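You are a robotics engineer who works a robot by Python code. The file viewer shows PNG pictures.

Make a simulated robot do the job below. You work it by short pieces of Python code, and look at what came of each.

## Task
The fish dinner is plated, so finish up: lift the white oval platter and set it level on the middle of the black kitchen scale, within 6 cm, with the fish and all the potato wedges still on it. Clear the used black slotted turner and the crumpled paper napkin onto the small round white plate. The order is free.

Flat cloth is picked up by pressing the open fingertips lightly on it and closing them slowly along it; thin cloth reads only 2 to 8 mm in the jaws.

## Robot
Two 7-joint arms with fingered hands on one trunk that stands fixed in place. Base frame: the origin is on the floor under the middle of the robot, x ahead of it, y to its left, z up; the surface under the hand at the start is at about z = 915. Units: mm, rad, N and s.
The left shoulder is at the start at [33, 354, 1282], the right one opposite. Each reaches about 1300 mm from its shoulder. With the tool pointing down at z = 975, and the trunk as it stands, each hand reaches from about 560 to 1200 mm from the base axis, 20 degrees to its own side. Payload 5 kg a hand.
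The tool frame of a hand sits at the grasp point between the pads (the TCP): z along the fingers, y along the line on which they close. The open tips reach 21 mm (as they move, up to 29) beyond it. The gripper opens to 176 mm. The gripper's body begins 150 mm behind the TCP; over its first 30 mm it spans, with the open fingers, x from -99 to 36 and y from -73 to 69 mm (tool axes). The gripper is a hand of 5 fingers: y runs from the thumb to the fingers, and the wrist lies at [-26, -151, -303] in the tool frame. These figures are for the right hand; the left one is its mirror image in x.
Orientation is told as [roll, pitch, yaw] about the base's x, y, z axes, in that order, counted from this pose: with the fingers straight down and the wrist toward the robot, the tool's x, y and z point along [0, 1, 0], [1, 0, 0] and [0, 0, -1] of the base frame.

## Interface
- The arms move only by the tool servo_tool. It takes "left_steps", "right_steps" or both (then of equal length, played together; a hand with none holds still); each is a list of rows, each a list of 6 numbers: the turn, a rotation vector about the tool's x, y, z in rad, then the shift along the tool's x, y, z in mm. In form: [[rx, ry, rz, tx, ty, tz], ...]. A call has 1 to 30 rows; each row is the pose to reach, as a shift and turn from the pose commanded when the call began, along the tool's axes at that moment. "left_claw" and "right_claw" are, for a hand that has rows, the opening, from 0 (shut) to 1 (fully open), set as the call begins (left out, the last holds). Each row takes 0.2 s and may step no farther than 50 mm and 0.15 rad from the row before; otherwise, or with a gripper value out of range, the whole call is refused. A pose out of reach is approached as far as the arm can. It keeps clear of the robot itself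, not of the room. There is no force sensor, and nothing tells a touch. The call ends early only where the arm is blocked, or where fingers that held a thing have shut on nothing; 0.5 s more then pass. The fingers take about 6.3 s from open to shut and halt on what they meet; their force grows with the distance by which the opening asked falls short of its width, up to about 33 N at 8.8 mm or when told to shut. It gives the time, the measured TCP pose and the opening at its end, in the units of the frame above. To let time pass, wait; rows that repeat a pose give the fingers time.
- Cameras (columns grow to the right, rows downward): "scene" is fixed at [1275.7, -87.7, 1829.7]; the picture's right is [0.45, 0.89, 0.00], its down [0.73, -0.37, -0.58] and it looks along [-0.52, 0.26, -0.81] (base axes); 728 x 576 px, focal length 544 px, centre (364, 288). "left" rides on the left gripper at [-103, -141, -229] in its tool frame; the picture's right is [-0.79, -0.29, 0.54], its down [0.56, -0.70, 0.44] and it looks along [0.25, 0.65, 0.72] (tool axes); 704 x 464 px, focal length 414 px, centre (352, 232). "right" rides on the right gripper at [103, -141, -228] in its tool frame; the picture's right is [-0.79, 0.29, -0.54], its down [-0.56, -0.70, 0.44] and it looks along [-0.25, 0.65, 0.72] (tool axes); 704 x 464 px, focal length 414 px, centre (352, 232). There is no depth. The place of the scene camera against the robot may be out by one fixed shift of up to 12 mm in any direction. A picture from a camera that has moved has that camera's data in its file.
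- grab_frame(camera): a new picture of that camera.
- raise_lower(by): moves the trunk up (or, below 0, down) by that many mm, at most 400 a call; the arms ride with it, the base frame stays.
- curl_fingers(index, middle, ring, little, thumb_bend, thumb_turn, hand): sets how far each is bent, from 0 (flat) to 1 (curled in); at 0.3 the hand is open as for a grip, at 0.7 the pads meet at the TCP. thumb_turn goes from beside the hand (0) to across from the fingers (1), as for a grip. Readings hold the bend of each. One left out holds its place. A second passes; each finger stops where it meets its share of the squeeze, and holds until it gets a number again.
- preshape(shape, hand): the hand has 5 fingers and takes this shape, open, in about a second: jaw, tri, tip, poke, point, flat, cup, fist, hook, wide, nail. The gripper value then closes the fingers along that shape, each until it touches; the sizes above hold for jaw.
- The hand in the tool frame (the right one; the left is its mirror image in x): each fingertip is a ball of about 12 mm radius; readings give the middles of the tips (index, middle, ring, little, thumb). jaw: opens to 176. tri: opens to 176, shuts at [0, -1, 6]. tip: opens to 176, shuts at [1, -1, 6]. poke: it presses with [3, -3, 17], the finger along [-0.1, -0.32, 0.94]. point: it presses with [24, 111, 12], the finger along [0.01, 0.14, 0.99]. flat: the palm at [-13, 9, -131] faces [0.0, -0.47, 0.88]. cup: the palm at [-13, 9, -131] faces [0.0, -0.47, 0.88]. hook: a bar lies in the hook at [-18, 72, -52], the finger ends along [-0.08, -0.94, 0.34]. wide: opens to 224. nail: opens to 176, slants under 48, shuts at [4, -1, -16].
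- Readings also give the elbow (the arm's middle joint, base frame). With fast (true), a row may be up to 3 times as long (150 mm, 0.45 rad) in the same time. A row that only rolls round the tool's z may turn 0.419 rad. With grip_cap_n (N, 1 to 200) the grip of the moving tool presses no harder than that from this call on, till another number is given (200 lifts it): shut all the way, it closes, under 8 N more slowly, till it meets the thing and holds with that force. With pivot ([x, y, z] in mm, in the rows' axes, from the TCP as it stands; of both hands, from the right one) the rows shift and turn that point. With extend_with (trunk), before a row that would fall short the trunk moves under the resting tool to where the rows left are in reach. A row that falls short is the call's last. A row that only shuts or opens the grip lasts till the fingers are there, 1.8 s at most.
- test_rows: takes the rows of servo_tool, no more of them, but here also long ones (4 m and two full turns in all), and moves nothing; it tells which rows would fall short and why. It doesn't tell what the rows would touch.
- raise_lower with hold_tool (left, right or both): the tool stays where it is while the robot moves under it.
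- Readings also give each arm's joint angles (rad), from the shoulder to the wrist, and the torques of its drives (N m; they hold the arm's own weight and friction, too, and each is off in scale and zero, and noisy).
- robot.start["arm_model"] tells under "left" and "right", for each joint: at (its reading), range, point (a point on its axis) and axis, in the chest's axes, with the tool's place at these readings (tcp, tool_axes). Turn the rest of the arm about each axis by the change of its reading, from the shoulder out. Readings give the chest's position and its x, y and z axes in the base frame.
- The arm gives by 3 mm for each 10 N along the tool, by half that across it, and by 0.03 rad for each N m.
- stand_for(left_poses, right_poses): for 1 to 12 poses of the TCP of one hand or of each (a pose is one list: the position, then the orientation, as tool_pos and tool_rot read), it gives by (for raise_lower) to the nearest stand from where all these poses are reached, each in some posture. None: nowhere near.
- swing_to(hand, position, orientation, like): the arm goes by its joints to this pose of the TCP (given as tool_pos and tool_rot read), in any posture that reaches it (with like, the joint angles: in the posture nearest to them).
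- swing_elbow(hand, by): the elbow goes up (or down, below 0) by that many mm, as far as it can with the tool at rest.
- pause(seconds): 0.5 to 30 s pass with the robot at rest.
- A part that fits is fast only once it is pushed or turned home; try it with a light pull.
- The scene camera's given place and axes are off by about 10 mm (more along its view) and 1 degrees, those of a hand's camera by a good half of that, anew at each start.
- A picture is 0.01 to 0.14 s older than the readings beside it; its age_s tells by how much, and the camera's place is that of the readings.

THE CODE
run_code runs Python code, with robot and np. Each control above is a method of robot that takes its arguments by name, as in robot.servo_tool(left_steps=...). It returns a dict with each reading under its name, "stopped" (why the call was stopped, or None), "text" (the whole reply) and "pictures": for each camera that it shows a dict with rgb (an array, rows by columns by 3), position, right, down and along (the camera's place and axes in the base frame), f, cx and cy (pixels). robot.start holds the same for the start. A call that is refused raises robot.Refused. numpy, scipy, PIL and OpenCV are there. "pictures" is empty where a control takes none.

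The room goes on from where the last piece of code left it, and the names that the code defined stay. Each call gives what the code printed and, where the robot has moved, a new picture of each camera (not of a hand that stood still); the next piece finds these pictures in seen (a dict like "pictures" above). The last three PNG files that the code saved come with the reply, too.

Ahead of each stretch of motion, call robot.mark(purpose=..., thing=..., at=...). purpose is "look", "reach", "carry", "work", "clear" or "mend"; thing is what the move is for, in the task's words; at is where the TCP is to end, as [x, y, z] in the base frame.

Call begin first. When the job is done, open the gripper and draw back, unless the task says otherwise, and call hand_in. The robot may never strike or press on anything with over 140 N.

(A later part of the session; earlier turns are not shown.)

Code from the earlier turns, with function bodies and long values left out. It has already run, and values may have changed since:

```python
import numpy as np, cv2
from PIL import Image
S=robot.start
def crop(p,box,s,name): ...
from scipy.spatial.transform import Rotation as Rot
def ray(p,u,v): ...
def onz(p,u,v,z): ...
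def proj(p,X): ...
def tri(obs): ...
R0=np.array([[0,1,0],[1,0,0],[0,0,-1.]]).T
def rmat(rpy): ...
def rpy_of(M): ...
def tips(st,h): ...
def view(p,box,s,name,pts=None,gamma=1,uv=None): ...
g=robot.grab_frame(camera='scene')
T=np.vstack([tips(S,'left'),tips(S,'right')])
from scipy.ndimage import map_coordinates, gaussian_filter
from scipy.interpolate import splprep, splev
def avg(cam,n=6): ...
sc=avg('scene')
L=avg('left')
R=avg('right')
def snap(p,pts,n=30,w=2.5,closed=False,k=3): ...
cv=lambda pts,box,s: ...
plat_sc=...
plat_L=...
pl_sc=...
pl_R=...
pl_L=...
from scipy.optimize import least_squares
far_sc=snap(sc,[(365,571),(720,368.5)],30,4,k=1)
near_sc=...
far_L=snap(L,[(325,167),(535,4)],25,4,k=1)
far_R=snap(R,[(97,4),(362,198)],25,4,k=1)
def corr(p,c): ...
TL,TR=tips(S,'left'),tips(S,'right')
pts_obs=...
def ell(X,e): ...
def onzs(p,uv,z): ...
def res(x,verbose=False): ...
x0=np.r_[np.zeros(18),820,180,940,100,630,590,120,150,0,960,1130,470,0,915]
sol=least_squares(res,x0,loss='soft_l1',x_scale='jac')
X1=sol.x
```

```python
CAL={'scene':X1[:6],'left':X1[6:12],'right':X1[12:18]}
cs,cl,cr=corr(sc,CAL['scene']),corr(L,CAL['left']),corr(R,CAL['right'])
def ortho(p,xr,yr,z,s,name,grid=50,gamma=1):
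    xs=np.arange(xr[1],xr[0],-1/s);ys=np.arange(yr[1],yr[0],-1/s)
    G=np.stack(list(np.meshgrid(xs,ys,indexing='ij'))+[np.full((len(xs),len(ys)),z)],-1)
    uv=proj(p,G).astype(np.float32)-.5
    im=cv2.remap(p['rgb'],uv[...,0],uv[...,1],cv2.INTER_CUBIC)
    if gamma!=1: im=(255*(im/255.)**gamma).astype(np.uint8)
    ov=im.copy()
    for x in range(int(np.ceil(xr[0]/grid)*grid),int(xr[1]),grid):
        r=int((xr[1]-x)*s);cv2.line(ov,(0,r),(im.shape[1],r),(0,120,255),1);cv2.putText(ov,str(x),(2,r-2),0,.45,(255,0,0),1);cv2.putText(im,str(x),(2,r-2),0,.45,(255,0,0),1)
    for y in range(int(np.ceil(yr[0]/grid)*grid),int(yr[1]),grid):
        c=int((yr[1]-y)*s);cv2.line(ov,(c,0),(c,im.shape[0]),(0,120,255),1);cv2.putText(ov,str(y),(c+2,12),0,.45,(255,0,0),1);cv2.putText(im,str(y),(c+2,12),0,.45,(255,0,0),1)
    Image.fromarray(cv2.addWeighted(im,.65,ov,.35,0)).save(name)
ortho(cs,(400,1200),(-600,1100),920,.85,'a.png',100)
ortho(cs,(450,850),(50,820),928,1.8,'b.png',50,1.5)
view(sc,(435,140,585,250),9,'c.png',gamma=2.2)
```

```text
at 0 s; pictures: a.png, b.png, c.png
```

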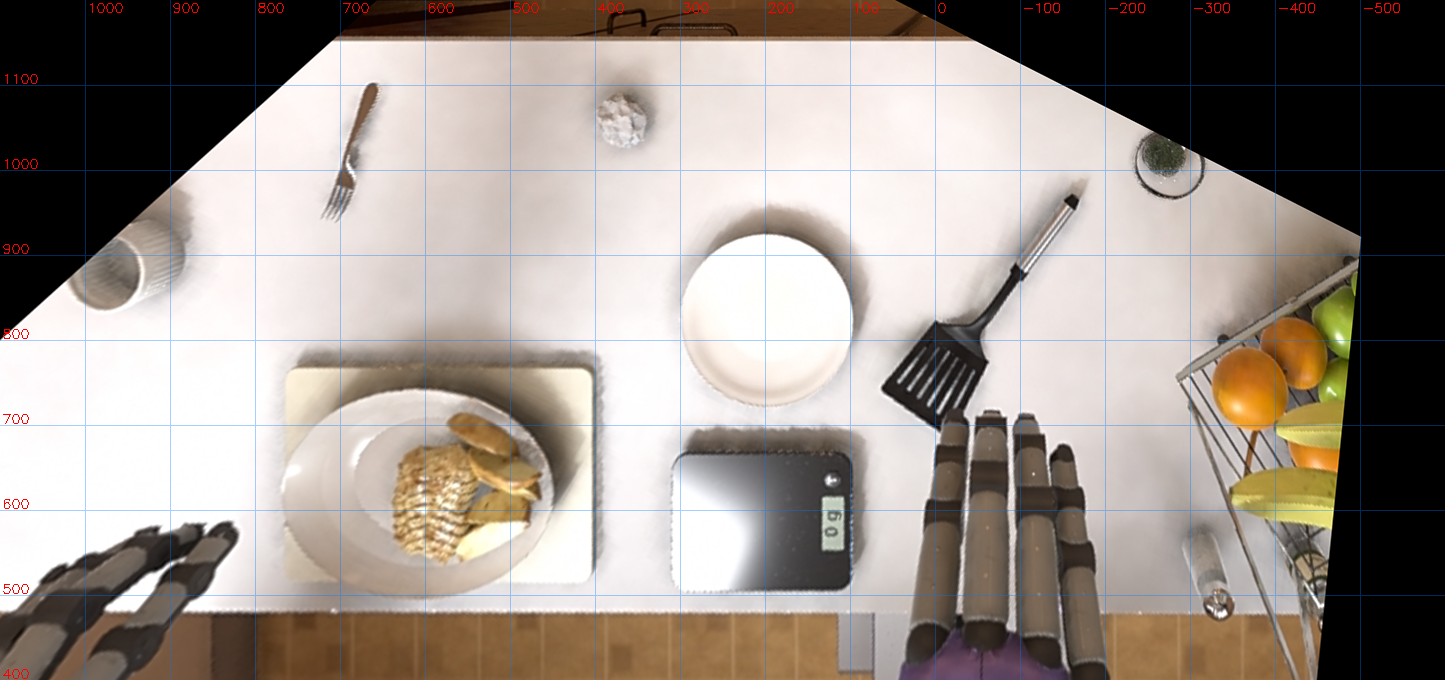

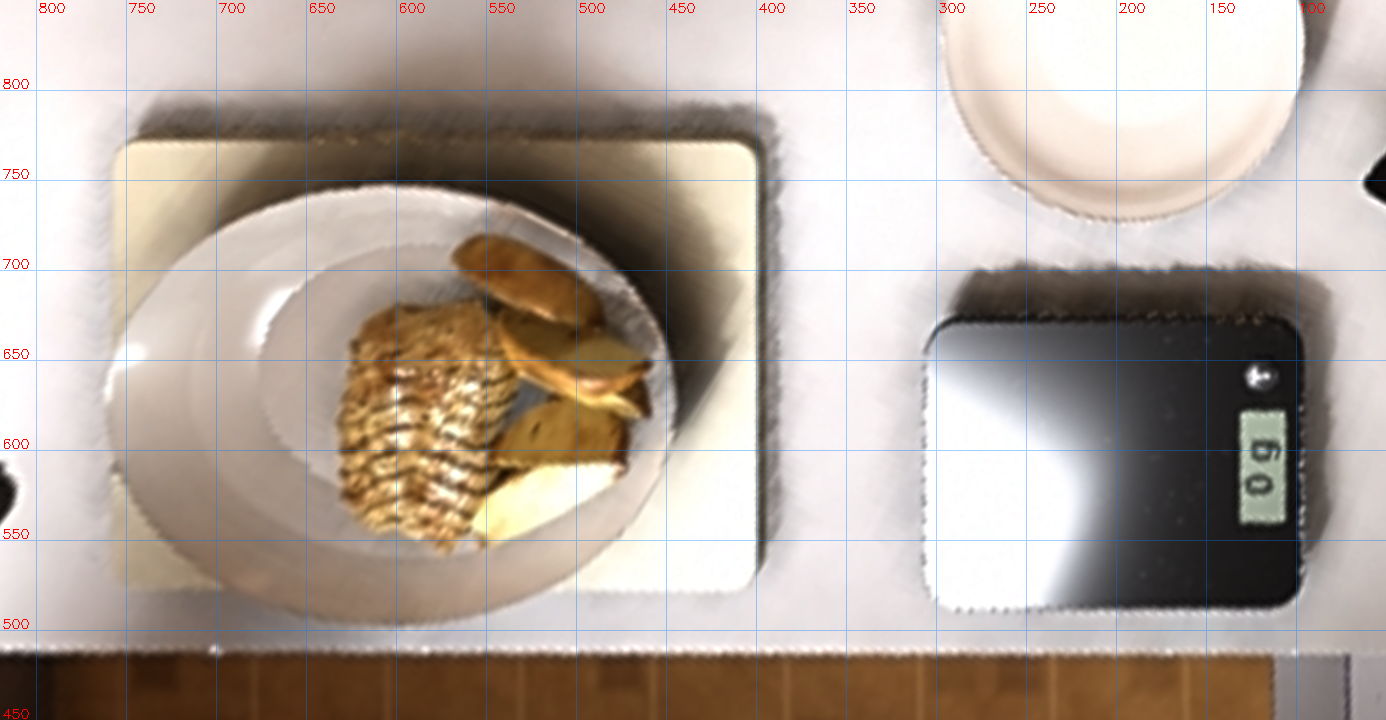

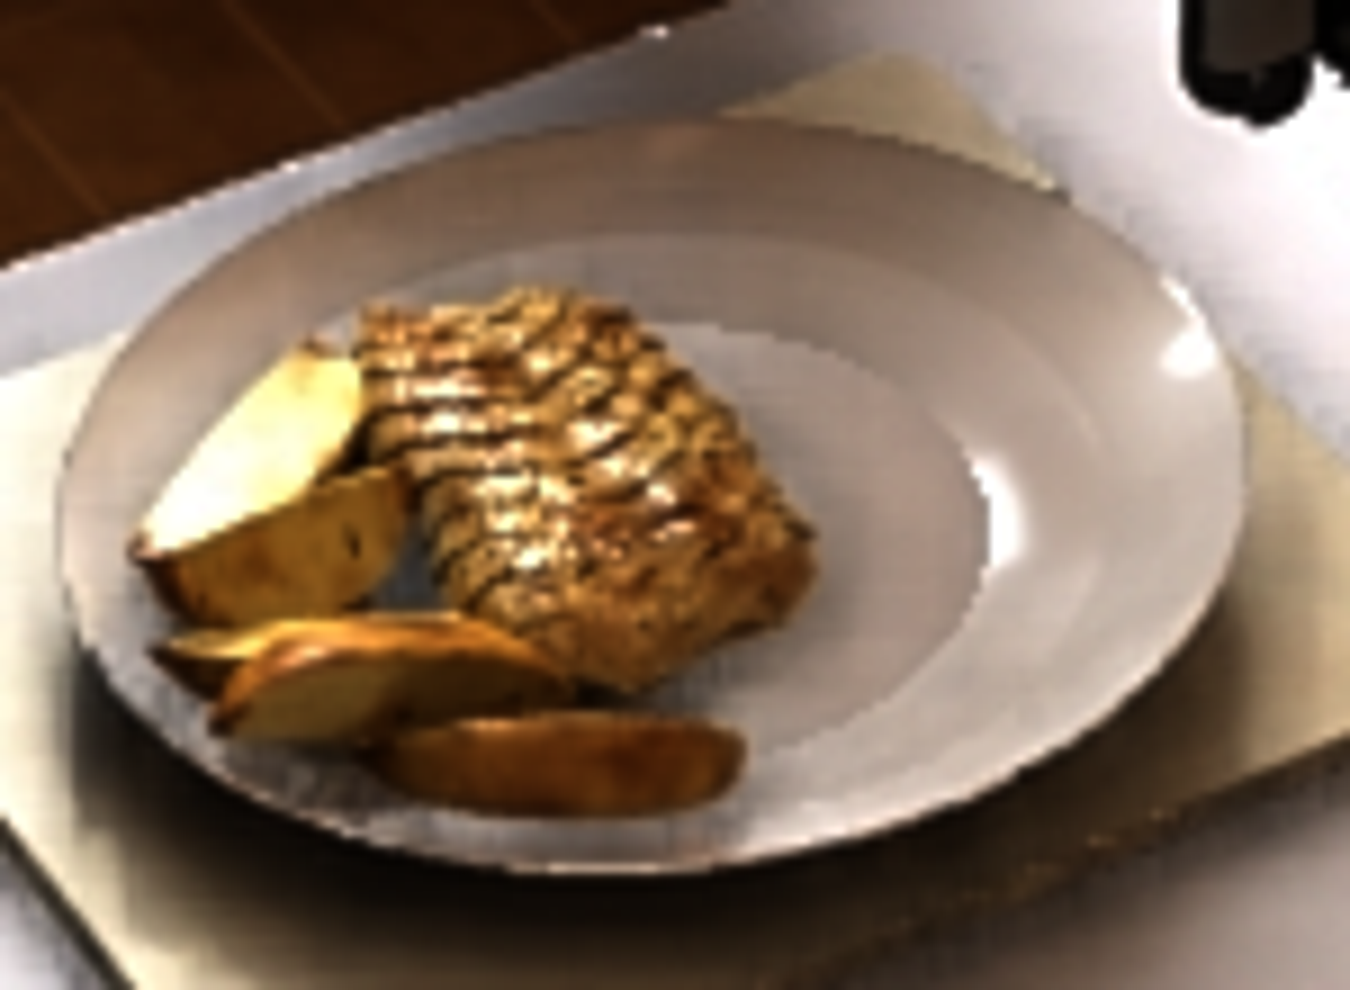

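```python
AM=S['arm_model']
def fk(h,q,st):
    m=AM[h];Rm=np.eye(3);t=np.zeros(3);pts=[]
    for i in range(7):
        p=np.array(m['point'][i]);a=np.array(m['axis'][i]);a=a/np.linalg.norm(a)
        pts.append(Rm@p+t)
        Ri=Rot.from_rotvec(a*(q[i]-m['at'][i])).as_matrix()
        t=t+Rm@(p-Ri@p);Rm=Rm@Ri
    C=np.array(st['chest axes']).T;c=np.array(st['chest position'])
    return C@(Rm@np.array(m['tcp'])+t)+c,C@Rm@np.array(m['tool_axes']).T,np.array(pts)@C.T+c
for h in('left','right'): print(fk(h,S[h+'_joint angles'],S))
def row(p0,M0,p,M): return list(Rot.from_matrix(M0.T@M).as_rotvec())+list(M0.T@(np.array(p,float)-p0))
CMD={h:(np.array(S[h+'_tool_pos']),rmat(S[h+'_tool_rot'])) for h in('left','right')}
r=robot.test_rows(right_steps=[row(*CMD['right'],[897,-106,1040],rmat([0,0,.913])),row(*CMD['right'],[897,-106,944],rmat([0,0,.913]))]);print(r)
r=robot.test_rows(left_steps=[row(*CMD['left'],[1059,363,1040],rmat([0,0,-.5])),row(*CMD['left'],[1059,363,944],rmat([0,0,-.5]))]);print(r)
view(sc,(0,250,220,576),3.5,'a.png')
view(R,(400,320,704,464),4,'b.png')
view(sc,(0,0,300,260),4,'c.png',gamma=.7)
```

```text
(array([ 647.775,  590.47 , 1186.848]), array([[ 0.   ,  1.   ,  0.012],
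       [ 1.   , -0.   ,  0.003],
       [ 0.003,  0.012, -1.   ]]), array([[  32.731,  269.   , 1282.376],
       [  32.748,  354.8  , 1282.367],
       [  84.64 ,  487.131, 1235.314],
       [ 233.29 ,  793.789, 1149.781],
       [ 332.622,  755.947, 1258.311],
       [ 493.537,  615.75 , 1487.768],
       [ 527.146,  615.874, 1444.259]]))
(array([ 745.85 ,  -49.953, 1191.155]), array([[ 0.001,  1.   ,  0.014],
       [ 1.   , -0.001, -0.001],
       [-0.001,  0.014, -1.   ]]), array([[  32.617, -267.7  , 1282.33 ],
       [  32.6  , -353.5  , 1282.338],
       [ 175.947, -385.167, 1252.577],
       [ 520.969, -431.632, 1205.167],
       [ 568.222, -318.802, 1295.289],
       [ 590.953,  -75.672, 1491.703],
       [ 624.673,  -75.804, 1448.291]]))
{'stopped': None, 'text': 'every row is in reach\nright fingertips at the last pose, as now bent (base frame): [[949.0, -20.0, 939.0], [972.0, -39.0, 938.0], [996.0, -55.0, 945.0], [1015.0, -74.0, 977.0], [835.0, -186.0, 941.0]]', 'every row is in reach': '', 'right fingertips at the last pose, as now bent (base frame)': [[949.0, -20.0, 939.0], [972.0, -39.0, 938.0], [996.0, -55.0, 945.0], [1015.0, -74.0, 977.0], [835.0, -186.0, 941.0]], 'pictures': {}}
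{'stopped': None, 'text': 'every row is in reach\nleft fingertips at the last pose, as now bent (base frame): [[1140.0, 306.0, 937.0], [1155.0, 332.0, 936.0], [1169.0, 357.0, 943.0], [1180.0, 382.0, 975.0], [969.0, 412.0, 939.0]]', 'every row is in reach': '', 'left fingertips at the last pose, as now bent (base frame)': [[1140.0, 306.0, 937.0], [1155.0, 332.0, 936.0], [1169.0, 357.0, 943.0], [1180.0, 382.0, 975.0], [969.0, 412.0, 939.0]], 'pictures': {}}
at 0 s; pictures: scene, a.png, b.png, c.png
```

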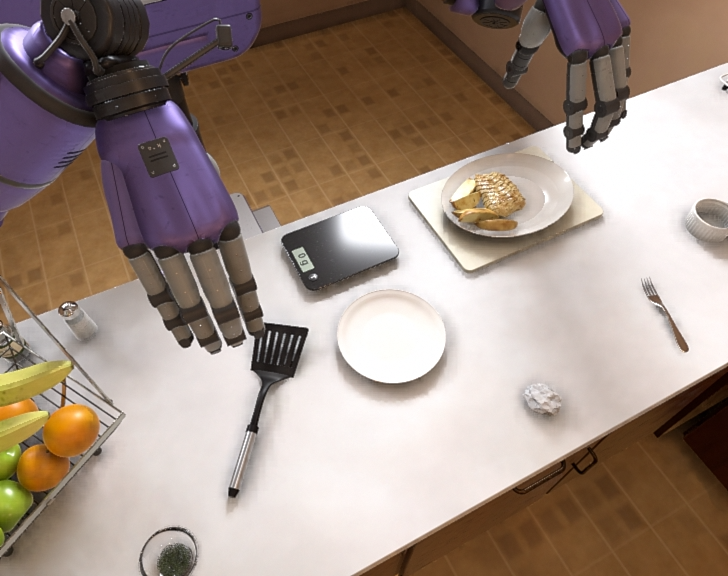

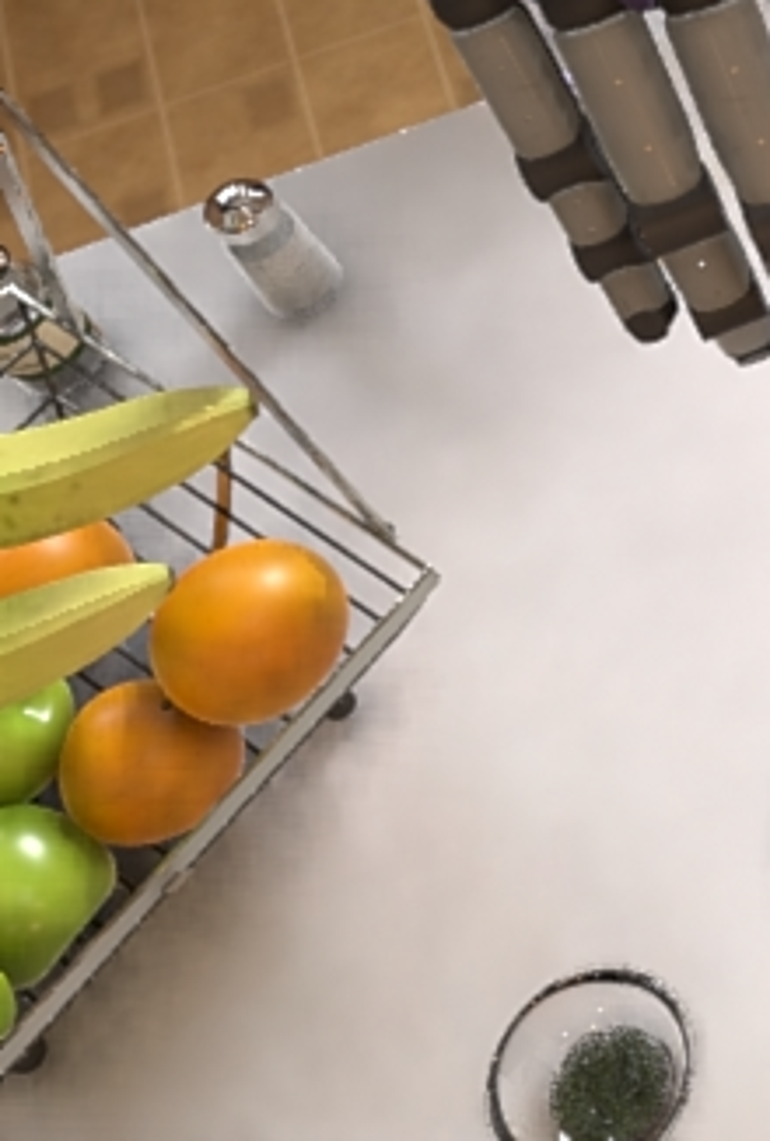

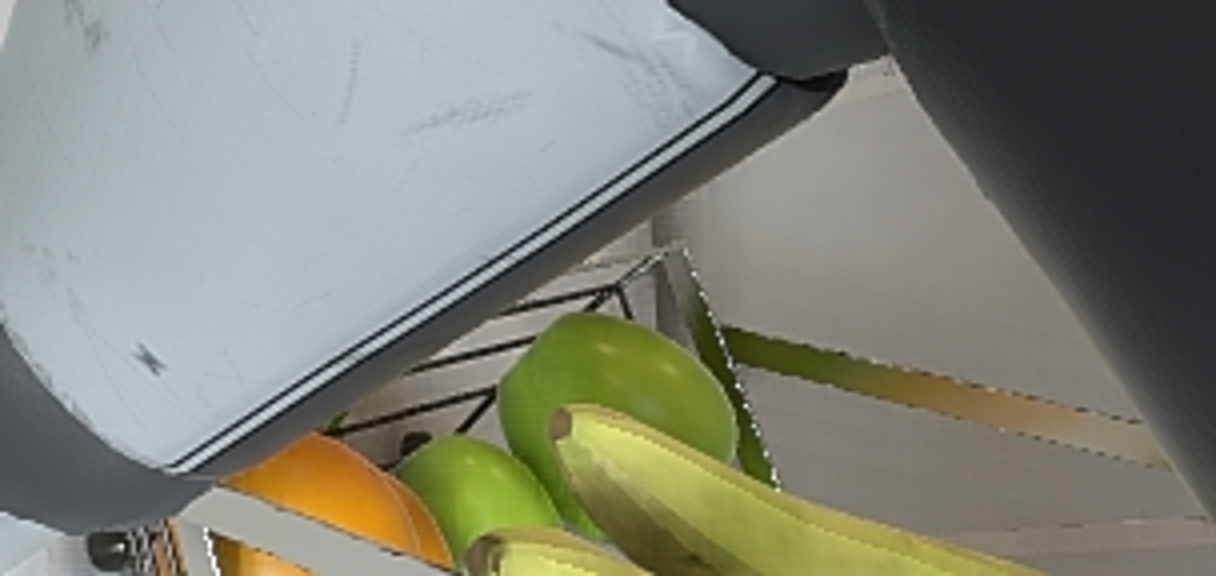

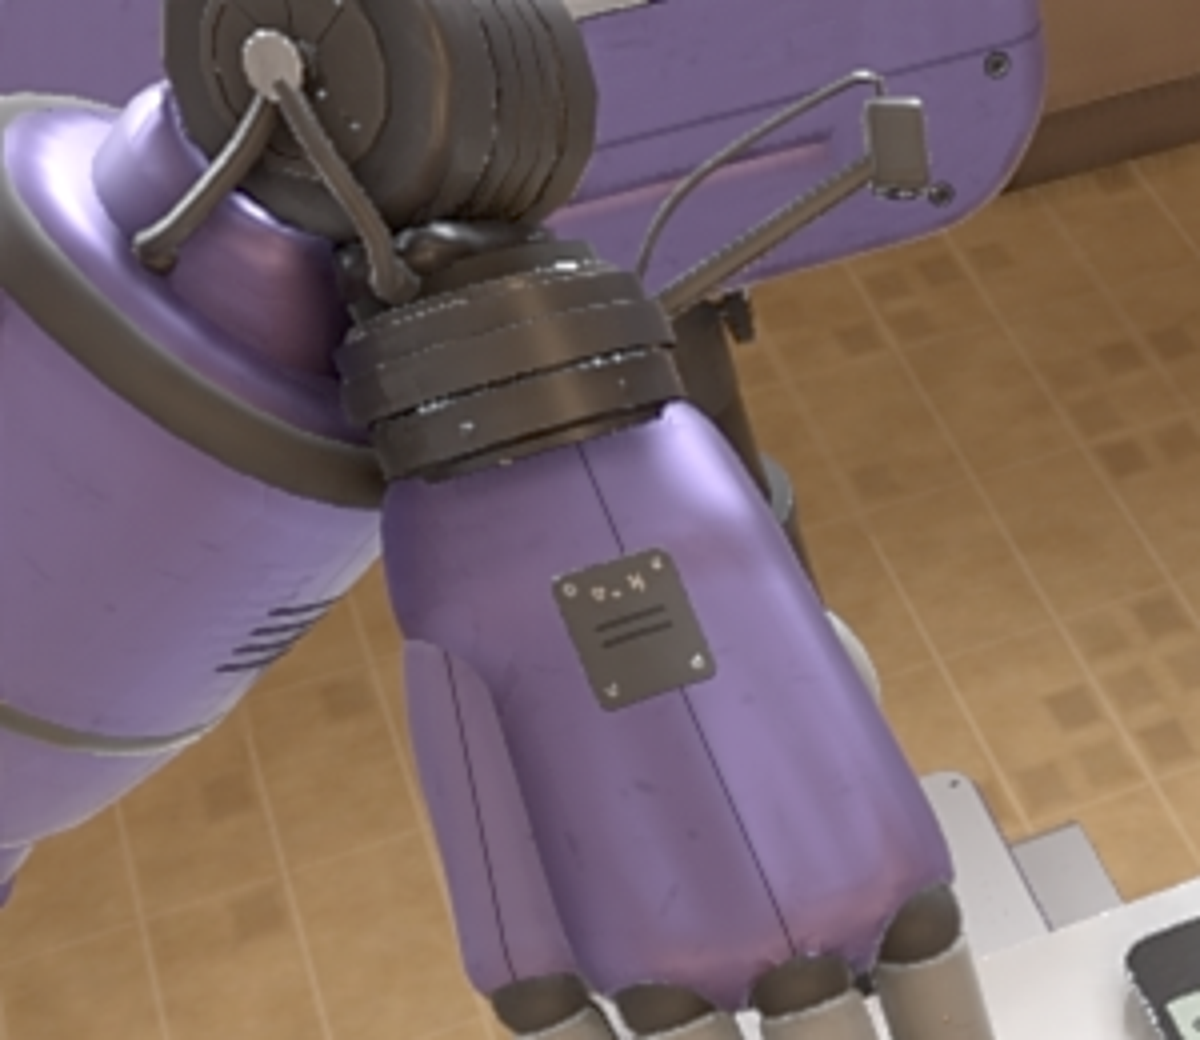

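```python
a=lambda u,v:(cs,u/3.5,250+v/3.5); b=lambda u,v:(cr,400+u/4,320+v/4)
print('ban1',tri([a(255,405),b(485,555)]),'ban2',tri([a(170,578),b(562,424)]))
print('corner',tri([a(435,575),b(175,515)]))
print('foot',onz(*a(340,705),922),onz(*a(28,1055),922),onz(*b(105,550),922),onz(*b(415,445),922))
for z in(980,1000,1020): print(z,onz(*a(435,575),z),onz(*b(680,245),z),onz(*a(385,530),z),onz(*b(725,340),z))
for z in(1050,1100,1150,1200,1250,1300): print(z,onz(*a(0,95),z),onz(*b(1170,445),z))
print('salt',onz(*a(305,285),916),'bottle',onz(*a(50,345),916),'bowl',onz(*a(610,1080),922))
```

```text
ban1 (array([ 769. , -283.7, 1122.5]), [1.3, 1.3]) ban2 (array([ 820.2, -330. , 1108.1]), [1.7, 1.7])
corner (array([ 794.3, -276.3, 1004.8]), [13.7, 13.7])
foot [ 800.949 -338.121  922.   ] [ 893.493 -485.9    922.   ] [ 802.25  -335.732  922.   ] [ 897.982 -479.741  922.   ]
980 [ 790.135 -270.348  980.   ] [1015.635 -570.45   980.   ] [ 757.578 -286.059  980.   ] [ 985.353 -596.565  980.   ]
1000 [ 801.661 -265.649 1000.   ] [ 997.194 -541.044 1000.   ] [ 769.896 -280.977 1000.   ] [ 968.337 -565.93  1000.   ]
1020 [ 813.187 -260.949 1020.   ] [ 978.754 -511.637 1020.   ] [ 782.214 -275.895 1020.   ] [ 951.32  -535.296 1020.   ]
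1050 [ 482.187 -389.333 1050.   ] [1020.519 -800.733 1050.   ]
1100 [ 534.163 -368.578 1100.   ] [ 964.648 -680.324 1100.   ]
1150 [ 586.14  -347.823 1150.   ] [ 908.776 -559.915 1150.   ]
1200 [ 638.116 -327.068 1200.   ] [ 852.905 -439.507 1200.   ]
1250 [ 690.092 -306.313 1250.   ] [ 797.033 -319.098 1250.   ]
1300 [ 742.069 -285.558 1300.   ] [ 741.161 -198.689 1300.   ]
salt [ 554.902 -311.048  916.   ] bottle [ 530.971 -438.881  916.   ] bowl [1014.692 -268.585  922.   ]
at 0 s; pictures: none, as the robot has not moved
```

```python
n=np.array([95.0,-145.9,0]);n/=np.linalg.norm(n);m0=np.array([848.7,-409.9,0])
def mir(X): return X-2*((X-m0)@n)*n
o1,d1=ray(*b(725,340));_,d2=ray(*b(1170,445))
o=mir(o1);e1=mir(o1+d1)-o;e2=mir(o1+d2)-o;N=np.cross(e1,e2)
for uv in((385,530),(200,325),(0,95)):
    oo,dd=ray(*a(*uv));t=((o-oo)@N)/(dd@N);X=oo+t*dd;print(X,(X-m0)@n,mir(X))
oo,dd=ray(*a(435,575));o1,d1=ray(*b(680,245));e=mir(o1+d1)-o
t=np.linalg.lstsq(np.c_[dd,-e],o-oo,rcond=None)[0];print('corner',oo+t[0]*dd,o+t[1]*e)
view(R,(440,0,704,464),2.5,'b.png',gamma=.7)
view(L,(0,0,352,464),2.5,'c.png',gamma=.7)
```

```text
[ 784.542 -274.935 1023.781] -148.11035486940713 [ 946.177 -523.171 1023.781]
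[ 736.657 -291.764 1143.335] -160.13603836288644 [ 911.414 -560.155 1143.335]
[ 691.738 -305.656 1251.583] -173.00497578518835 [ 880.54  -595.615 1251.583]
corner [ 816.661 -259.533 1026.029] [ 815.091 -259.904 1027.021]
at 0 s; pictures: b.png, c.png
```

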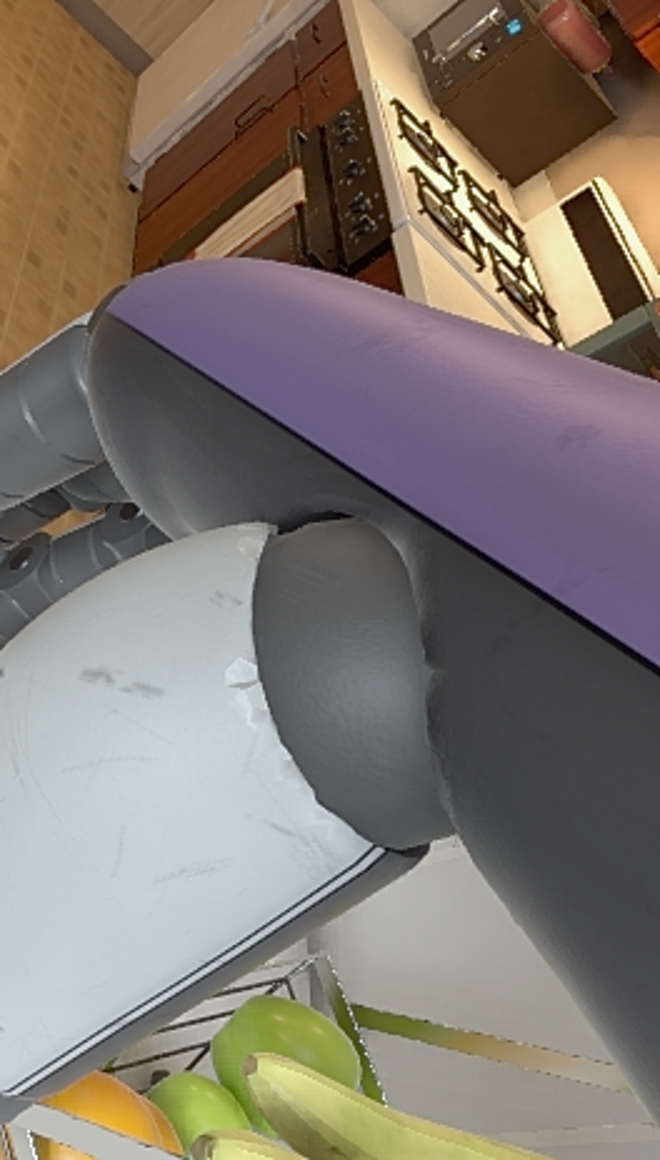

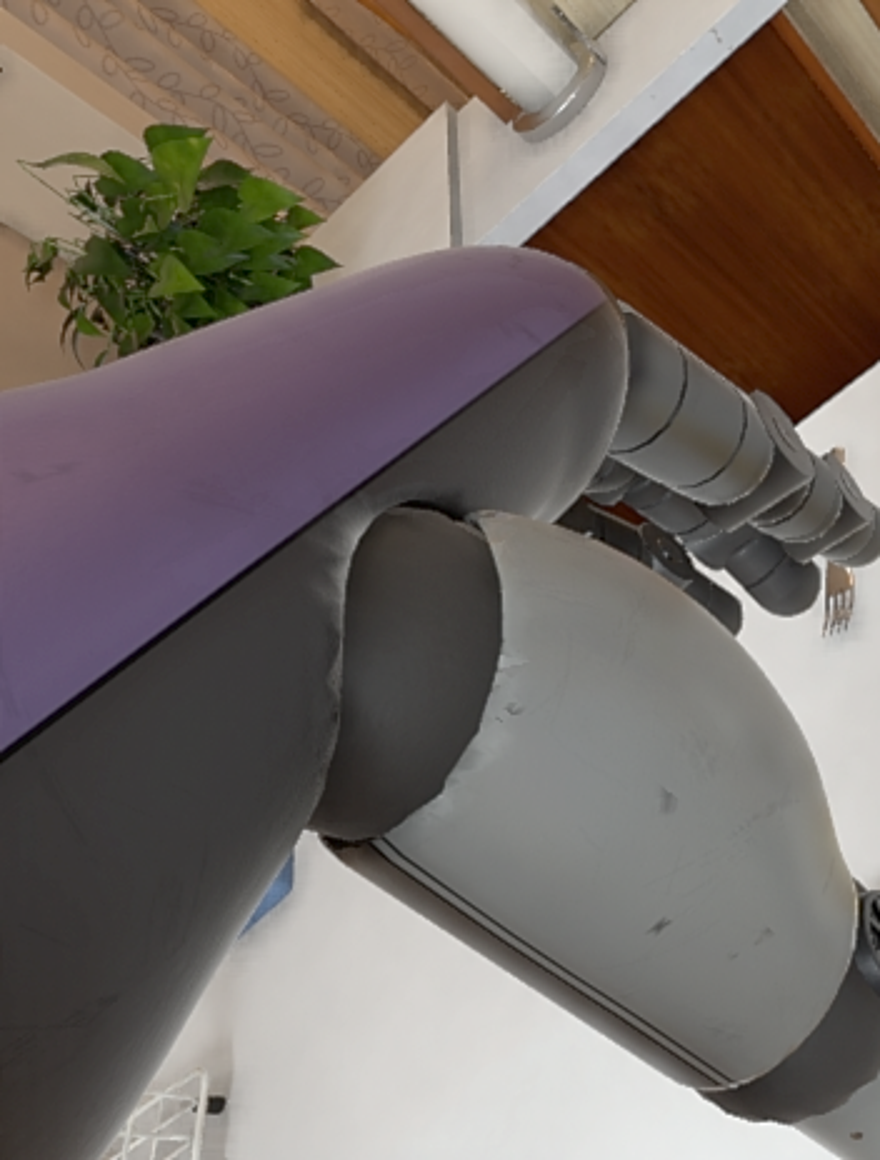

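```python
def intool(p,st,h):
    M=rmat(st[h+'_tool_rot']);t=np.array(st[h+'_tool_pos']);F=np.diag([-1 if h=='left' else 1,1,1.])
    q=dict(p);q['position']=F@M.T@(p['position']-t)
    for k in('right','down','along'): q[k]=F@M.T@p[k]
    return q
tl,tr=intool(cs,S,'left'),intool(cs,S,'right')
J={}
for n_,(l_,r_) in dict(iM=((585,338),(660,65)),iP=((572,635),(750,400)),iD=((563,792),(795,565)),iT=((561,878),(815,660)),mM=((722,308),(483,160)),mP=((762,642),(632,560)),mD=((700,805),(690,700)),rM=((820,250),(275,195)),rP=((835,560),(440,555)),rD=((785,720),(530,705))).items():
    X,e=tri([(tl,480+l_[0]/6,l_[1]/6),(tr,120+r_[0]/6,220+r_[1]/6)]);J[n_]=X;print(n_,X,e)
# platter rings
def ring(obs):
    def f(x):
        e=np.r_[X1[22:24],X1[24]*x[0],X1[25]*x[1],X1[26]]
        return np.concatenate([ell(onzs(c,uv,x[2]),e) for c,uv in obs])
    s=least_squares(f,[.6,.6,935]);return s.x,np.std(s.fun)
in_sc=cv([(665,320),(760,333),(860,372),(930,420),(975,475),(990,530),(965,615),(900,690),(830,732),(760,758)],(435,140),9)
in_L=cv([(405,385),(340,420),(285,470),(245,540),(235,610),(245,680)],(340,200),3)
mid_sc=cv([(400,285),(500,250),(660,232),(800,245),(920,285),(1030,360),(1100,440)],(435,140),9)
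mid_L=cv([(275,388),(330,350),(370,325),(230,440)],(340,200),3)
print(ring([(cs,in_sc),(cl,in_L)]),ring([(cs,mid_sc),(cl,mid_L)]))
# scale height from the right camera
ortho(cr,(580,720),(40,180),935,5,'a.png',20);ortho(cs,(580,720),(40,180),935,5,'b.png',20)
```

```text
iM [  21.7   53.4 -140.8] [0.2, 0.2]
iP [ 16.2  78.4 -64.1] [0.6, 0.6]
iD [ 13.4  91.8 -19.9] [0.3, 0.3]
iT [10.4 99.7  6.3] [0.4, 0.4]
mM [ -16.1   61.4 -142.2] [0.3, 0.3]
mP [-18.7 110.8 -71.4] [0.4, 0.4]
mD [-18.3 113.1 -18.9] [0.3, 0.3]
rM [ -53.7   54.6 -144.7] [0.0, 0.0]
rP [-52.4  97.6 -78.2] [0.0, 0.0]
rD [-48.5 107.  -32.3] [0.9, 0.9]
(array([  0.614,   0.602, 935.122]), np.float64(1.150169712039191)) (array([  0.818,   0.792, 941.982]), np.float64(0.8227218275146705))
at 0 s; pictures: a.png, b.png
```

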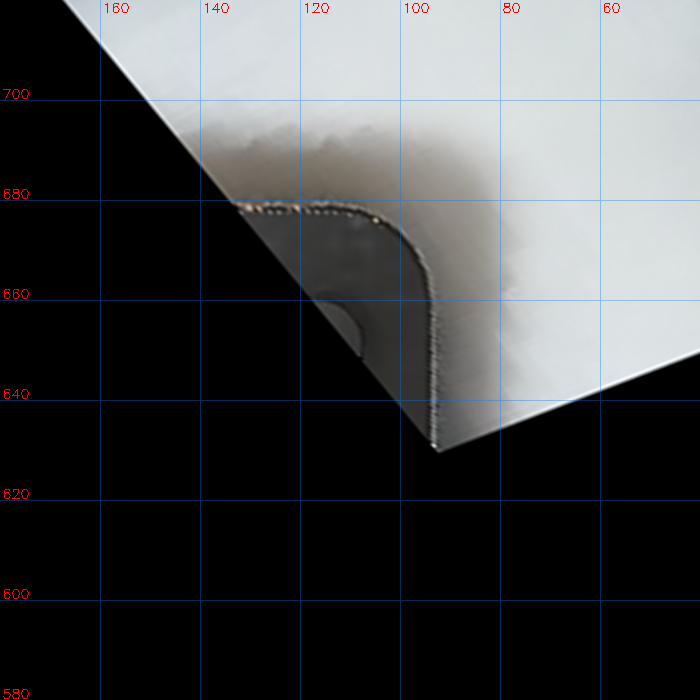

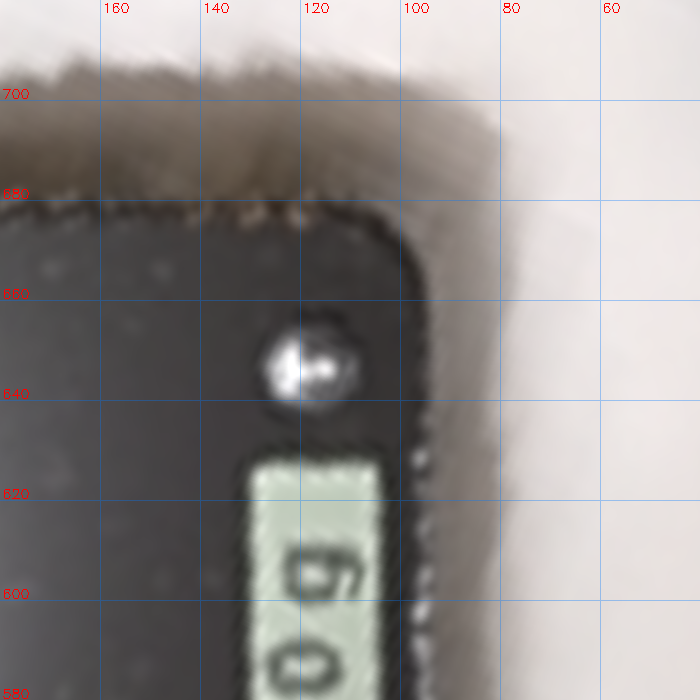

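```python
def sag(st,h):
    p,M,_=fk(h,st[h+'_joint angles'],st);M2=rmat(st[h+'_tool_rot']);D=Rot.from_matrix(M2@M.T).as_matrix()
    return D,np.array(st[h+'_tool_pos'])-D@p
def chest(st,dz=0):
    D=Rot.from_rotvec([0,.0135,0]).as_matrix()
    return {'chest axes':(D@np.array(st['chest axes']).T).T,'chest position':D@(np.array(st['chest position'])+[0,0,dz])}
def swivel(h,pts):
    s,e,w=pts[1],pts[3],pts[5];u=(w-s)/np.linalg.norm(w-s);d=np.array([0,0,-1.]);d-=u*(d@u);d/=np.linalg.norm(d)
    o=np.cross(u,d)*(1 if h=='left' else -1);v=e-s
    return np.arctan2(v@o,v@d)
def ik(h,p,M,sw,ch,q0):
    def f(q):
        a,B,pts=fk(h,q,ch)
        return np.r_[a-p,300*Rot.from_matrix(B.T@M).as_rotvec(),100*(swivel(h,pts)-sw)]
    s=least_squares(f,q0);return s.x,np.abs(s.fun).max()
def segd(a,b,P):
    t=np.clip((P-a)@(b-a)/((b-a)@(b-a)),0,1);return np.linalg.norm(P-a-t[:,None]*(b-a),axis=1).min()
BASK=np.vstack([np.linspace([785,-275,1024],[690,-312,1270],15),np.linspace([635,-372,1024],[690,-312,1270],15),np.linspace([690,-312,1270],[860,-580,1270],10),np.linspace([817,-260,1026],[600,-398,1026],10),[[769,-284,1122],[555,-311,1010],[531,-439,1010]]])
def clear(q,ch):
    p,M,pts=fk('right',q,ch)
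    return [round(segd(a,b,BASK)) for a,b in((pts[1],pts[3]),(pts[3],pts[5]),(pts[5],p+M@[-20,40,-120]))]
Rx=lambda a:Rot.from_rotvec([a,0,0]).as_matrix();Ry=lambda a:Rot.from_rotvec([0,a,0]).as_matrix();Rz=lambda a:Rot.from_rotvec([0,0,a]).as_matrix()
d2r=np.pi/180
def Mturn(yaw,al,be): return Rz(yaw*d2r)@Rx(-be*d2r)@Ry(al*d2r)@R0
for dz in(0,200,300):
    ch=chest(S,dz);print('dz',dz)
    for sw in(0,25,50):
        q,e=ik('right',np.array([890,-100,944]),Mturn(52.3,5,22),sw*d2r,ch,S['right_joint angles']);print(' turner',sw,q.round(2),round(e,1),clear(q,ch),fk('right',q,ch)[2][[3,5]].round().tolist())
    for nm,tip in(('R0',[648,428,942]),('R1',[595,67,950])):
        M=Mturn(-90,58,0);p=np.array(tip)-M@[-19,67,13]
        for sw in(0,25,50):
            q,e=ik('right',p,M,sw*d2r,ch,[1.2,-.2,-.8,1,.5,-1.5,2.3]);print(' ',nm,sw,q.round(2),round(e,1),clear(q,ch),fk('right',q,ch)[2][[3,5]].round().tolist())
    for nm,tip in(('L0',[648,730,942]),('L1',[595,369,950])):
        M=Mturn(90,40,0);p=np.array(tip)-M@[19,14,7]
        for sw in(25,50,75):
            q,e=ik('left',p,M,sw*d2r,ch,[.8,1,-.1,1.5,1.1,-1.8,1.8]);print(' ',nm,sw,q.round(2),round(e,1),fk('left',q,ch)[2][[3,5]].round().tolist())
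```

```text
dz 0
 turner 0 [ 0.8  -0.2  -0.22  1.6   0.05 -1.69 -0.7 ] 0.0 [177, 113, 169] [[404.0, -244.0, 946.0], [740.0, -141.0, 1246.0]]
 turner 25 [ 0.91  0.07 -0.53  1.6   0.37 -1.62 -0.39] 0.0 [114, 49, 169] [[445.0, -372.0, 975.0], [740.0, -141.0, 1246.0]]
 turner 50 [ 1.11  0.3  -0.89  1.6   0.66 -1.47 -0.11] 0.0 [78, 62, 169] [[481.0, -475.0, 1059.0], [740.0, -141.0, 1246.0]]
  R0 0 [ 0.96 -0.69 -0.47  1.07  0.26 -1.86  2.5 ] 0.0 [351, 354, 589] [[362.0, -21.0, 1075.0], [641.0, 276.0, 1294.0]]
  R0 25 [ 1.11 -0.52 -0.77  1.07  0.68 -1.76  2.71] 0.0 [275, 275, 589] [[427.0, -83.0, 1095.0], [641.0, 276.0, 1294.0]]
  R0 50 [ 1.3  -0.39 -1.07  1.07  1.07 -1.58  2.86] 0.0 [239, 239, 589] [[480.0, -134.0, 1151.0], [641.0, 276.0, 1294.0]]
  R1 0 [ 0.69 -0.29 -0.37  1.95  0.49 -2.4   2.44] 0.0 [245, 195, 251] [[357.0, -200.0, 918.0], [588.0, -85.0, 1302.0]]
  R1 25 [ 0.86  0.02 -0.61  1.95  0.96 -2.15  2.8 ] 0.0 [143, 98, 251] [[427.0, -343.0, 953.0], [588.0, -85.0, 1302.0]]
  R1 50 [ 1.1   0.27 -0.92  1.95  1.26 -1.81  2.98] 0.0 [68, 68, 251] [[482.0, -459.0, 1052.0], [588.0, -85.0, 1302.0]]
  L0 25 [ 0.68  0.74  0.21  1.54  0.66 -2.3   1.38] 0.0 [[288.0, 698.0, 1006.0], [641.0, 803.0, 1285.0]]
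  L0 50 [ 0.65  1.03 -0.1   1.54  1.11 -2.05  1.62] 0.0 [[224.0, 782.0, 1086.0], [641.0, 803.0, 1285.0]]
  L0 75 [ 0.94  1.3  -0.69  1.54  1.44 -1.75  1.72] 0.0 [[186.0, 830.0, 1204.0], [641.0, 803.0, 1285.0]]
  L1 25 [ 0.66  0.45 -0.11  2.09  0.91 -2.5   2.19] 0.0 [[333.0, 570.0, 929.0], [588.0, 442.0, 1293.0]]
  L1 50 [ 0.78  0.8  -0.42  2.09  1.28 -2.16  2.44] 0.0 [[309.0, 704.0, 1034.0], [588.0, 442.0, 1293.0]]
  L1 75 [ 1.18  1.08 -1.    2.09  1.5  -1.77  2.52] 0.0 [[293.0, 782.0, 1186.0], [588.0, 442.0, 1293.0]]
dz 200
 turner 0 [ 0.59 -0.15 -0.26  1.48  0.05 -1.37 -0.72] 0.0 [238, 147, 169] [[330.0, -268.0, 1074.0], [740.0, -141.0, 1246.0]]
 turner 25 [ 0.71  0.1  -0.59  1.48  0.29 -1.31 -0.41] 0.0 [188, 120, 169] [[376.0, -385.0, 1101.0], [740.0, -141.0, 1246.0]]
 turner 50 [ 0.91  0.31 -0.96  1.48  0.51 -1.2  -0.11] 0.0 [197, 80, 169] [[429.0, -475.0, 1175.0], [740.0, -141.0, 1246.0]]
  R0 0 [ 0.76 -0.6  -0.6   0.98  0.25 -1.59  2.43] 0.0 [387, 387, 589] [[332.0, -54.0, 1194.0], [641.0, 276.0, 1294.0]]
  R0 25 [ 0.92 -0.46 -0.91  0.98  0.62 -1.5   2.62] 0.0 [329, 329, 589] [[395.0, -107.0, 1212.0], [641.0, 276.0, 1294.0]]
  R0 50 [ 1.1  -0.36 -1.22  0.98  0.99 -1.35  2.77] 0.0 [291, 291, 589] [[451.0, -145.0, 1262.0], [641.0, 276.0, 1294.0]]
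  R1 0 [ 0.41 -0.17 -0.43  1.88  0.37 -2.07  2.25] 0.0 [310, 247, 251] [[251.0, -254.0, 1033.0], [588.0, -85.0, 1302.0]]
  R1 25 [ 0.6   0.12 -0.71  1.88  0.75 -1.87  2.58] 0.0 [215, 195, 251] [[329.0, -388.0, 1066.0], [588.0, -85.0, 1302.0]]
  R1 50 [ 0.86  0.33 -1.04  1.88  1.03 -1.59  2.82] 0.0 [197, 181, 251] [[410.0, -487.0, 1158.0], [588.0, -85.0, 1302.0]]
  L0 25 [ 0.45  0.61  0.28  1.46  0.52 -2.02  1.27] 0.0 [[236.0, 650.0, 1122.0], [641.0, 803.0, 1285.0]]
  L0 50 [ 0.4   0.89 -0.02  1.46  0.92 -1.82  1.51] 0.0 [[191.0, 742.0, 1196.0], [641.0, 803.0, 1285.0]]
  L0 75 [ 0.53  1.16 -0.47  1.46  1.26 -1.55  1.65] 0.0 [[179.0, 805.0, 1304.0], [641.0, 803.0, 1285.0]]
  L1 25 [ 0.33  0.4  -0.1   2.02  0.58 -2.19  1.92] 0.0 [[211.0, 546.0, 1047.0], [588.0, 442.0, 1293.0]]
  L1 50 [ 0.44  0.74 -0.41  2.02  0.94 -1.92  2.23] 0.0 [[222.0, 682.0, 1143.0], [588.0, 442.0, 1293.0]]
  L1 75 [ 0.79  1.02 -0.94  2.02  1.19 -1.59  2.42] 0.0 [[258.0, 766.0, 1283.0], [588.0, 442.0, 1293.0]]
dz 300
 turner 0 [ 0.53 -0.14 -0.27  1.36  0.05 -1.18 -0.73] 0.0 [291, 148, 169] [[307.0, -275.0, 1157.0], [740.0, -141.0, 1246.0]]
 turner 25 [ 0.64  0.1  -0.62  1.36  0.26 -1.14 -0.42] 0.0 [254, 122, 169] [[351.0, -382.0, 1180.0], [740.0, -141.0, 1246.0]]
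 turner 50 [ 0.83  0.28 -1.    1.36  0.45 -1.04 -0.12] 0.0 [266, 89, 169] [[408.0, -462.0, 1245.0], [740.0, -141.0, 1246.0]]
  R0 0 [ 0.72 -0.58 -0.62  0.84  0.25 -1.41  2.39] 0.0 [432, 432, 589] [[326.0, -62.0, 1279.0], [641.0, 276.0, 1294.0]]
  R0 25 [ 0.86 -0.46 -0.95  0.84  0.61 -1.34  2.55] 0.0 [374, 374, 589] [[379.0, -105.0, 1293.0], [641.0, 276.0, 1294.0]]
  R0 50 [ 1.03 -0.39 -1.29  0.84  0.97 -1.21  2.69] 0.0 [323, 323, 589] [[428.0, -133.0, 1333.0], [641.0, 276.0, 1294.0]]
  R1 0 [ 0.32 -0.13 -0.45  1.79  0.34 -1.88  2.17] 0.0 [361, 250, 251] [[211.0, -275.0, 1113.0], [588.0, -85.0, 1302.0]]
  R1 25 [ 0.5   0.14 -0.74  1.79  0.67 -1.71  2.49] 0.0 [278, 230, 251] [[290.0, -401.0, 1143.0], [588.0, -85.0, 1302.0]]
  R1 50 [ 0.77  0.34 -1.1   1.79  0.94 -1.46  2.73] 0.0 [270, 195, 251] [[379.0, -491.0, 1226.0], [588.0, -85.0, 1302.0]]
  L0 25 [ 0.39  0.56  0.28  1.35  0.47 -1.85  1.22] 0.0 [[222.0, 627.0, 1197.0], [641.0, 803.0, 1285.0]]
  L0 50 [ 0.35  0.82 -0.05  1.35  0.85 -1.68  1.45] 0.0 [[187.0, 717.0, 1263.0], [641.0, 803.0, 1285.0]]
  L0 75 [ 0.47  1.07 -0.49  1.35  1.18 -1.44  1.6 ] 0.0 [[185.0, 784.0, 1360.0], [641.0, 803.0, 1285.0]]
  L1 25 [ 0.23  0.37 -0.11  1.92  0.48 -2.    1.84] 0.0 [[166.0, 532.0, 1127.0], [588.0, 442.0, 1293.0]]
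  L1 50 [ 0.33  0.7  -0.44  1.92  0.81 -1.77  2.15] 0.0 [[191.0, 665.0, 1213.0], [588.0, 442.0, 1293.0]]
  L1 75 [ 0.66  0.97 -0.95  1.92  1.06 -1.48  2.37] 0.0 [[245.0, 749.0, 1339.0], [588.0, 442.0, 1293.0]]
at 0 s; pictures: none, as the robot has not moved
```

```python
pose=lambda p,M:[float(v) for v in list(p)+list(rpy_of(M))]
MR=Mturn(-90,58,0);ML=Mturn(90,40,0)
Rp=[pose([890,-100,944],Mturn(52.3,5,22)),pose([825,150,965],Mturn(10,5,22)),pose(np.array([648,428,942])-MR@[-19,67,13],MR),pose(np.array([595,67,950])-MR@[-19,67,13],MR)]
Lp=[pose([1059,363,944],Mturn(-30,-10,0)),pose([870,200,955],Mturn(-30,-10,0)),pose(np.array([648,730,942])-ML@[19,14,7],ML),pose(np.array([595,369,950])-ML@[19,14,7],ML)]
for p in Rp: print(robot.stand_for(right_poses=[p])['text'])
for p in Lp: print(robot.stand_for(left_poses=[p])['text'])
ch=chest(S,260)
for sw in(25,50,75):
    q,e=ik('left',np.array([1059,363,944]),Mturn(-30,-10,0),sw*d2r,ch,S['left_joint angles']);print('nap',q.round(2),round(e,1))
    q,e=ik('left',np.array([1059,363,944]),Mturn(-10,0,0),sw*d2r,ch,S['left_joint angles']);print('nap0',q.round(2),round(e,1))
    q,e=ik('right',np.array([825,150,965]),Mturn(10,5,22),sw*d2r,ch,S['right_joint angles']);print('place',q.round(2),round(e,1),clear(q,ch))
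    for be in(15,22,28):
        q,e=ik('right',np.array([890,-100,944]),Mturn(52.3,7,be),sw*d2r,ch,S['right_joint angles']);print(' turner',be,sw,q.round(2),round(e,1),clear(q,ch))
```

```text
by: 0.0
by: 0.0
by: 0.0
by: 0.0
by: -200.0
by: 0.0
by: 0.0
by: 0.0
nap [ 0.9   0.27 -0.3   0.79  0.88 -0.89 -0.68] 0.0
nap0 [ 0.95  0.21 -0.36  0.8   0.46 -0.98 -0.09] 0.0
place [ 0.88 -0.38 -0.89  0.89 -0.22 -1.49  0.63] 0.0 [333, 333, 450]
 turner 15 25 [ 0.72  0.09 -0.58  1.33  0.39 -1.27 -0.43] 0.0 [223, 96, 169]
 turner 22 25 [ 0.68  0.09 -0.61  1.39  0.25 -1.24 -0.4 ] 0.0 [226, 125, 180]
 turner 28 25 [ 0.65  0.09 -0.65  1.43  0.13 -1.21 -0.38] 0.0 [231, 149, 194]
nap [ 0.99  0.41 -0.74  0.79  1.2  -0.74 -0.56] 0.0
nap0 [ 1.04  0.35 -0.79  0.8   0.76 -0.88  0.09] 0.0
place [ 1.04 -0.3  -1.23  0.89  0.15 -1.5   0.83] 0.0 [279, 279, 450]
 turner 15 50 [ 0.91  0.28 -0.97  1.33  0.63 -1.13 -0.17] 0.0 [244, 61, 169]
 turner 22 50 [ 0.88  0.28 -0.99  1.39  0.47 -1.14 -0.11] 0.0 [238, 88, 180]
 turner 28 50 [ 0.85  0.27 -1.02  1.43  0.33 -1.14 -0.07] 0.0 [233, 110, 193]
nap [ 1.14  0.5  -1.21  0.79  1.56 -0.57 -0.51] 0.0
nap0 [ 1.19  0.43 -1.26  0.8   1.05 -0.74  0.24] 0.0
place [ 1.23 -0.27 -1.58  0.89  0.53 -1.43  1.01] 0.0 [253, 253, 450]
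 turner 15 75 [ 1.16  0.38 -1.4   1.33  0.84 -0.94  0.07] 0.0 [285, 39, 169]
 turner 22 75 [ 1.14  0.37 -1.42  1.39  0.66 -0.98  0.17] 0.0 [285, 62, 180]
 turner 28 75 [ 1.13  0.36 -1.45  1.43  0.51 -1.02  0.24] 0.0 [282, 82, 193]
at 0 s; pictures: scene
```

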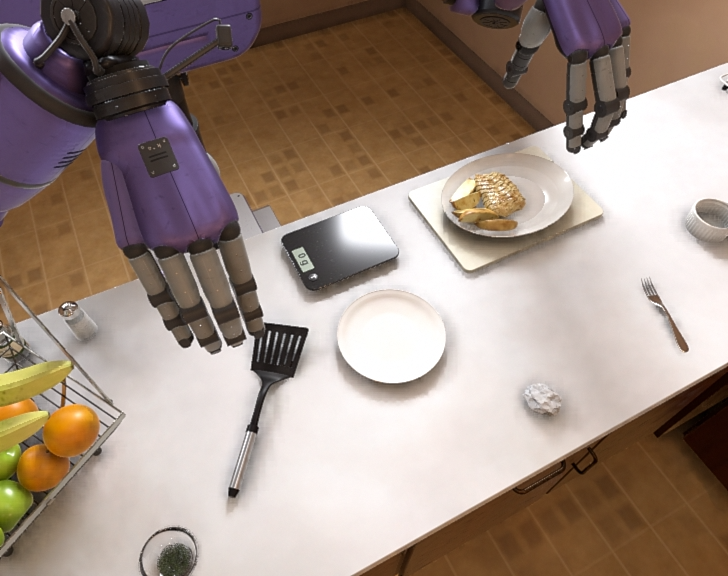

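```python
for yaw,al in((-30,-10),(-30,0),(-10,0),(0,0),(-10,-10),(0,-10),(-45,-10)):
    M=Mturn(yaw,al,0)
    print(yaw,al,robot.stand_for(left_poses=[pose([1059,363,944],M)])['text'],robot.test_rows(left_steps=[row(*CMD['left'],[1059,363,944],M)])['text'][:60])
print(robot.stand_for(left_poses=[pose([1000,363,944],Mturn(0,0,0)),pose([800,363,1750],Mturn(0,-30,0))])['text'])
for z in(1900,2000,2100,2200,2300):
  print(z,robot.stand_for(left_poses=[pose([1059,363,944],Mturn(0,0,0)),pose([1000,363,z],Mturn(0,-90,0))])['text'],robot.stand_for(right_poses=[Rp[2],Rp[1],pose([1000,-363,z],Mturn(0,-90,0))])['text'])
```

```text
-30 -10 by: -200.0 every row is in reach
left fingertips at the last pose, as n
-30 0 by: -100.0 every row is in reach
left fingertips at the last pose, as n
-10 0 by: -100.0 every row is in reach
left fingertips at the last pose, as n
0 0 by: -100.0 every row is in reach
left fingertips at the last pose, as n
-10 -10 by: -200.0 every row is in reach
left fingertips at the last pose, as n
0 -10 by: -200.0 every row is in reach
left fingertips at the last pose, as n
-45 -10 by: -200.0 every row is in reach
left fingertips at the last pose, as n
by: 100.0
code13:7: UserWarning: Gimbal lock detected. Setting third angle to zero since it is not possible to uniquely determine all angles.
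  print(z,robot.stand_for(left_poses=[pose([1059,363,944],Mturn(0,0,0)),pose([1000,363,z],Mturn(0,-90,0))])['text'],robot.stand_for(right_poses=[Rp[2],Rp[1],pose([1000,-363,z],Mturn(0,-90,0))])['text'])
1900 by: 100.0 by: 100.0
2000 by: 100.0 by: 100.0
2100 by: 100.0 by: 200.0
2200 by: None by: 200.0
2300 by: None by: None
at 0 s; pictures: scene
```

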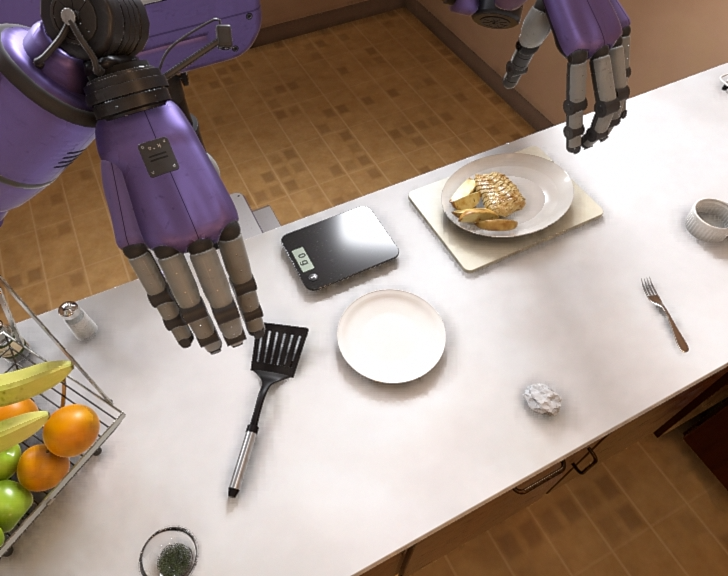

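```python
import time
def hi(z,x=700): return pose([x,-363,z],Mturn(0,-120,0))
t=time.time()
for z in range(2200,2900,50):
    print(z,robot.stand_for(right_poses=[hi(z)])['text'],end='; ')
print(time.time()-t)
```

```text
2200 by: 100.0; 2250 by: 100.0; 2300 by: 200.0; 2350 by: 200.0; 2400 by: 300.0; 2450 by: 300.0; 2500 by: 300.0; 2550 by: 300.0; 2600 by: 300.0; 2650 by: None; 2700 by: None; 2750 by: None; 2800 by: None; 2850 by: None; 1.6435627937316895
at 0 s; pictures: scene
```

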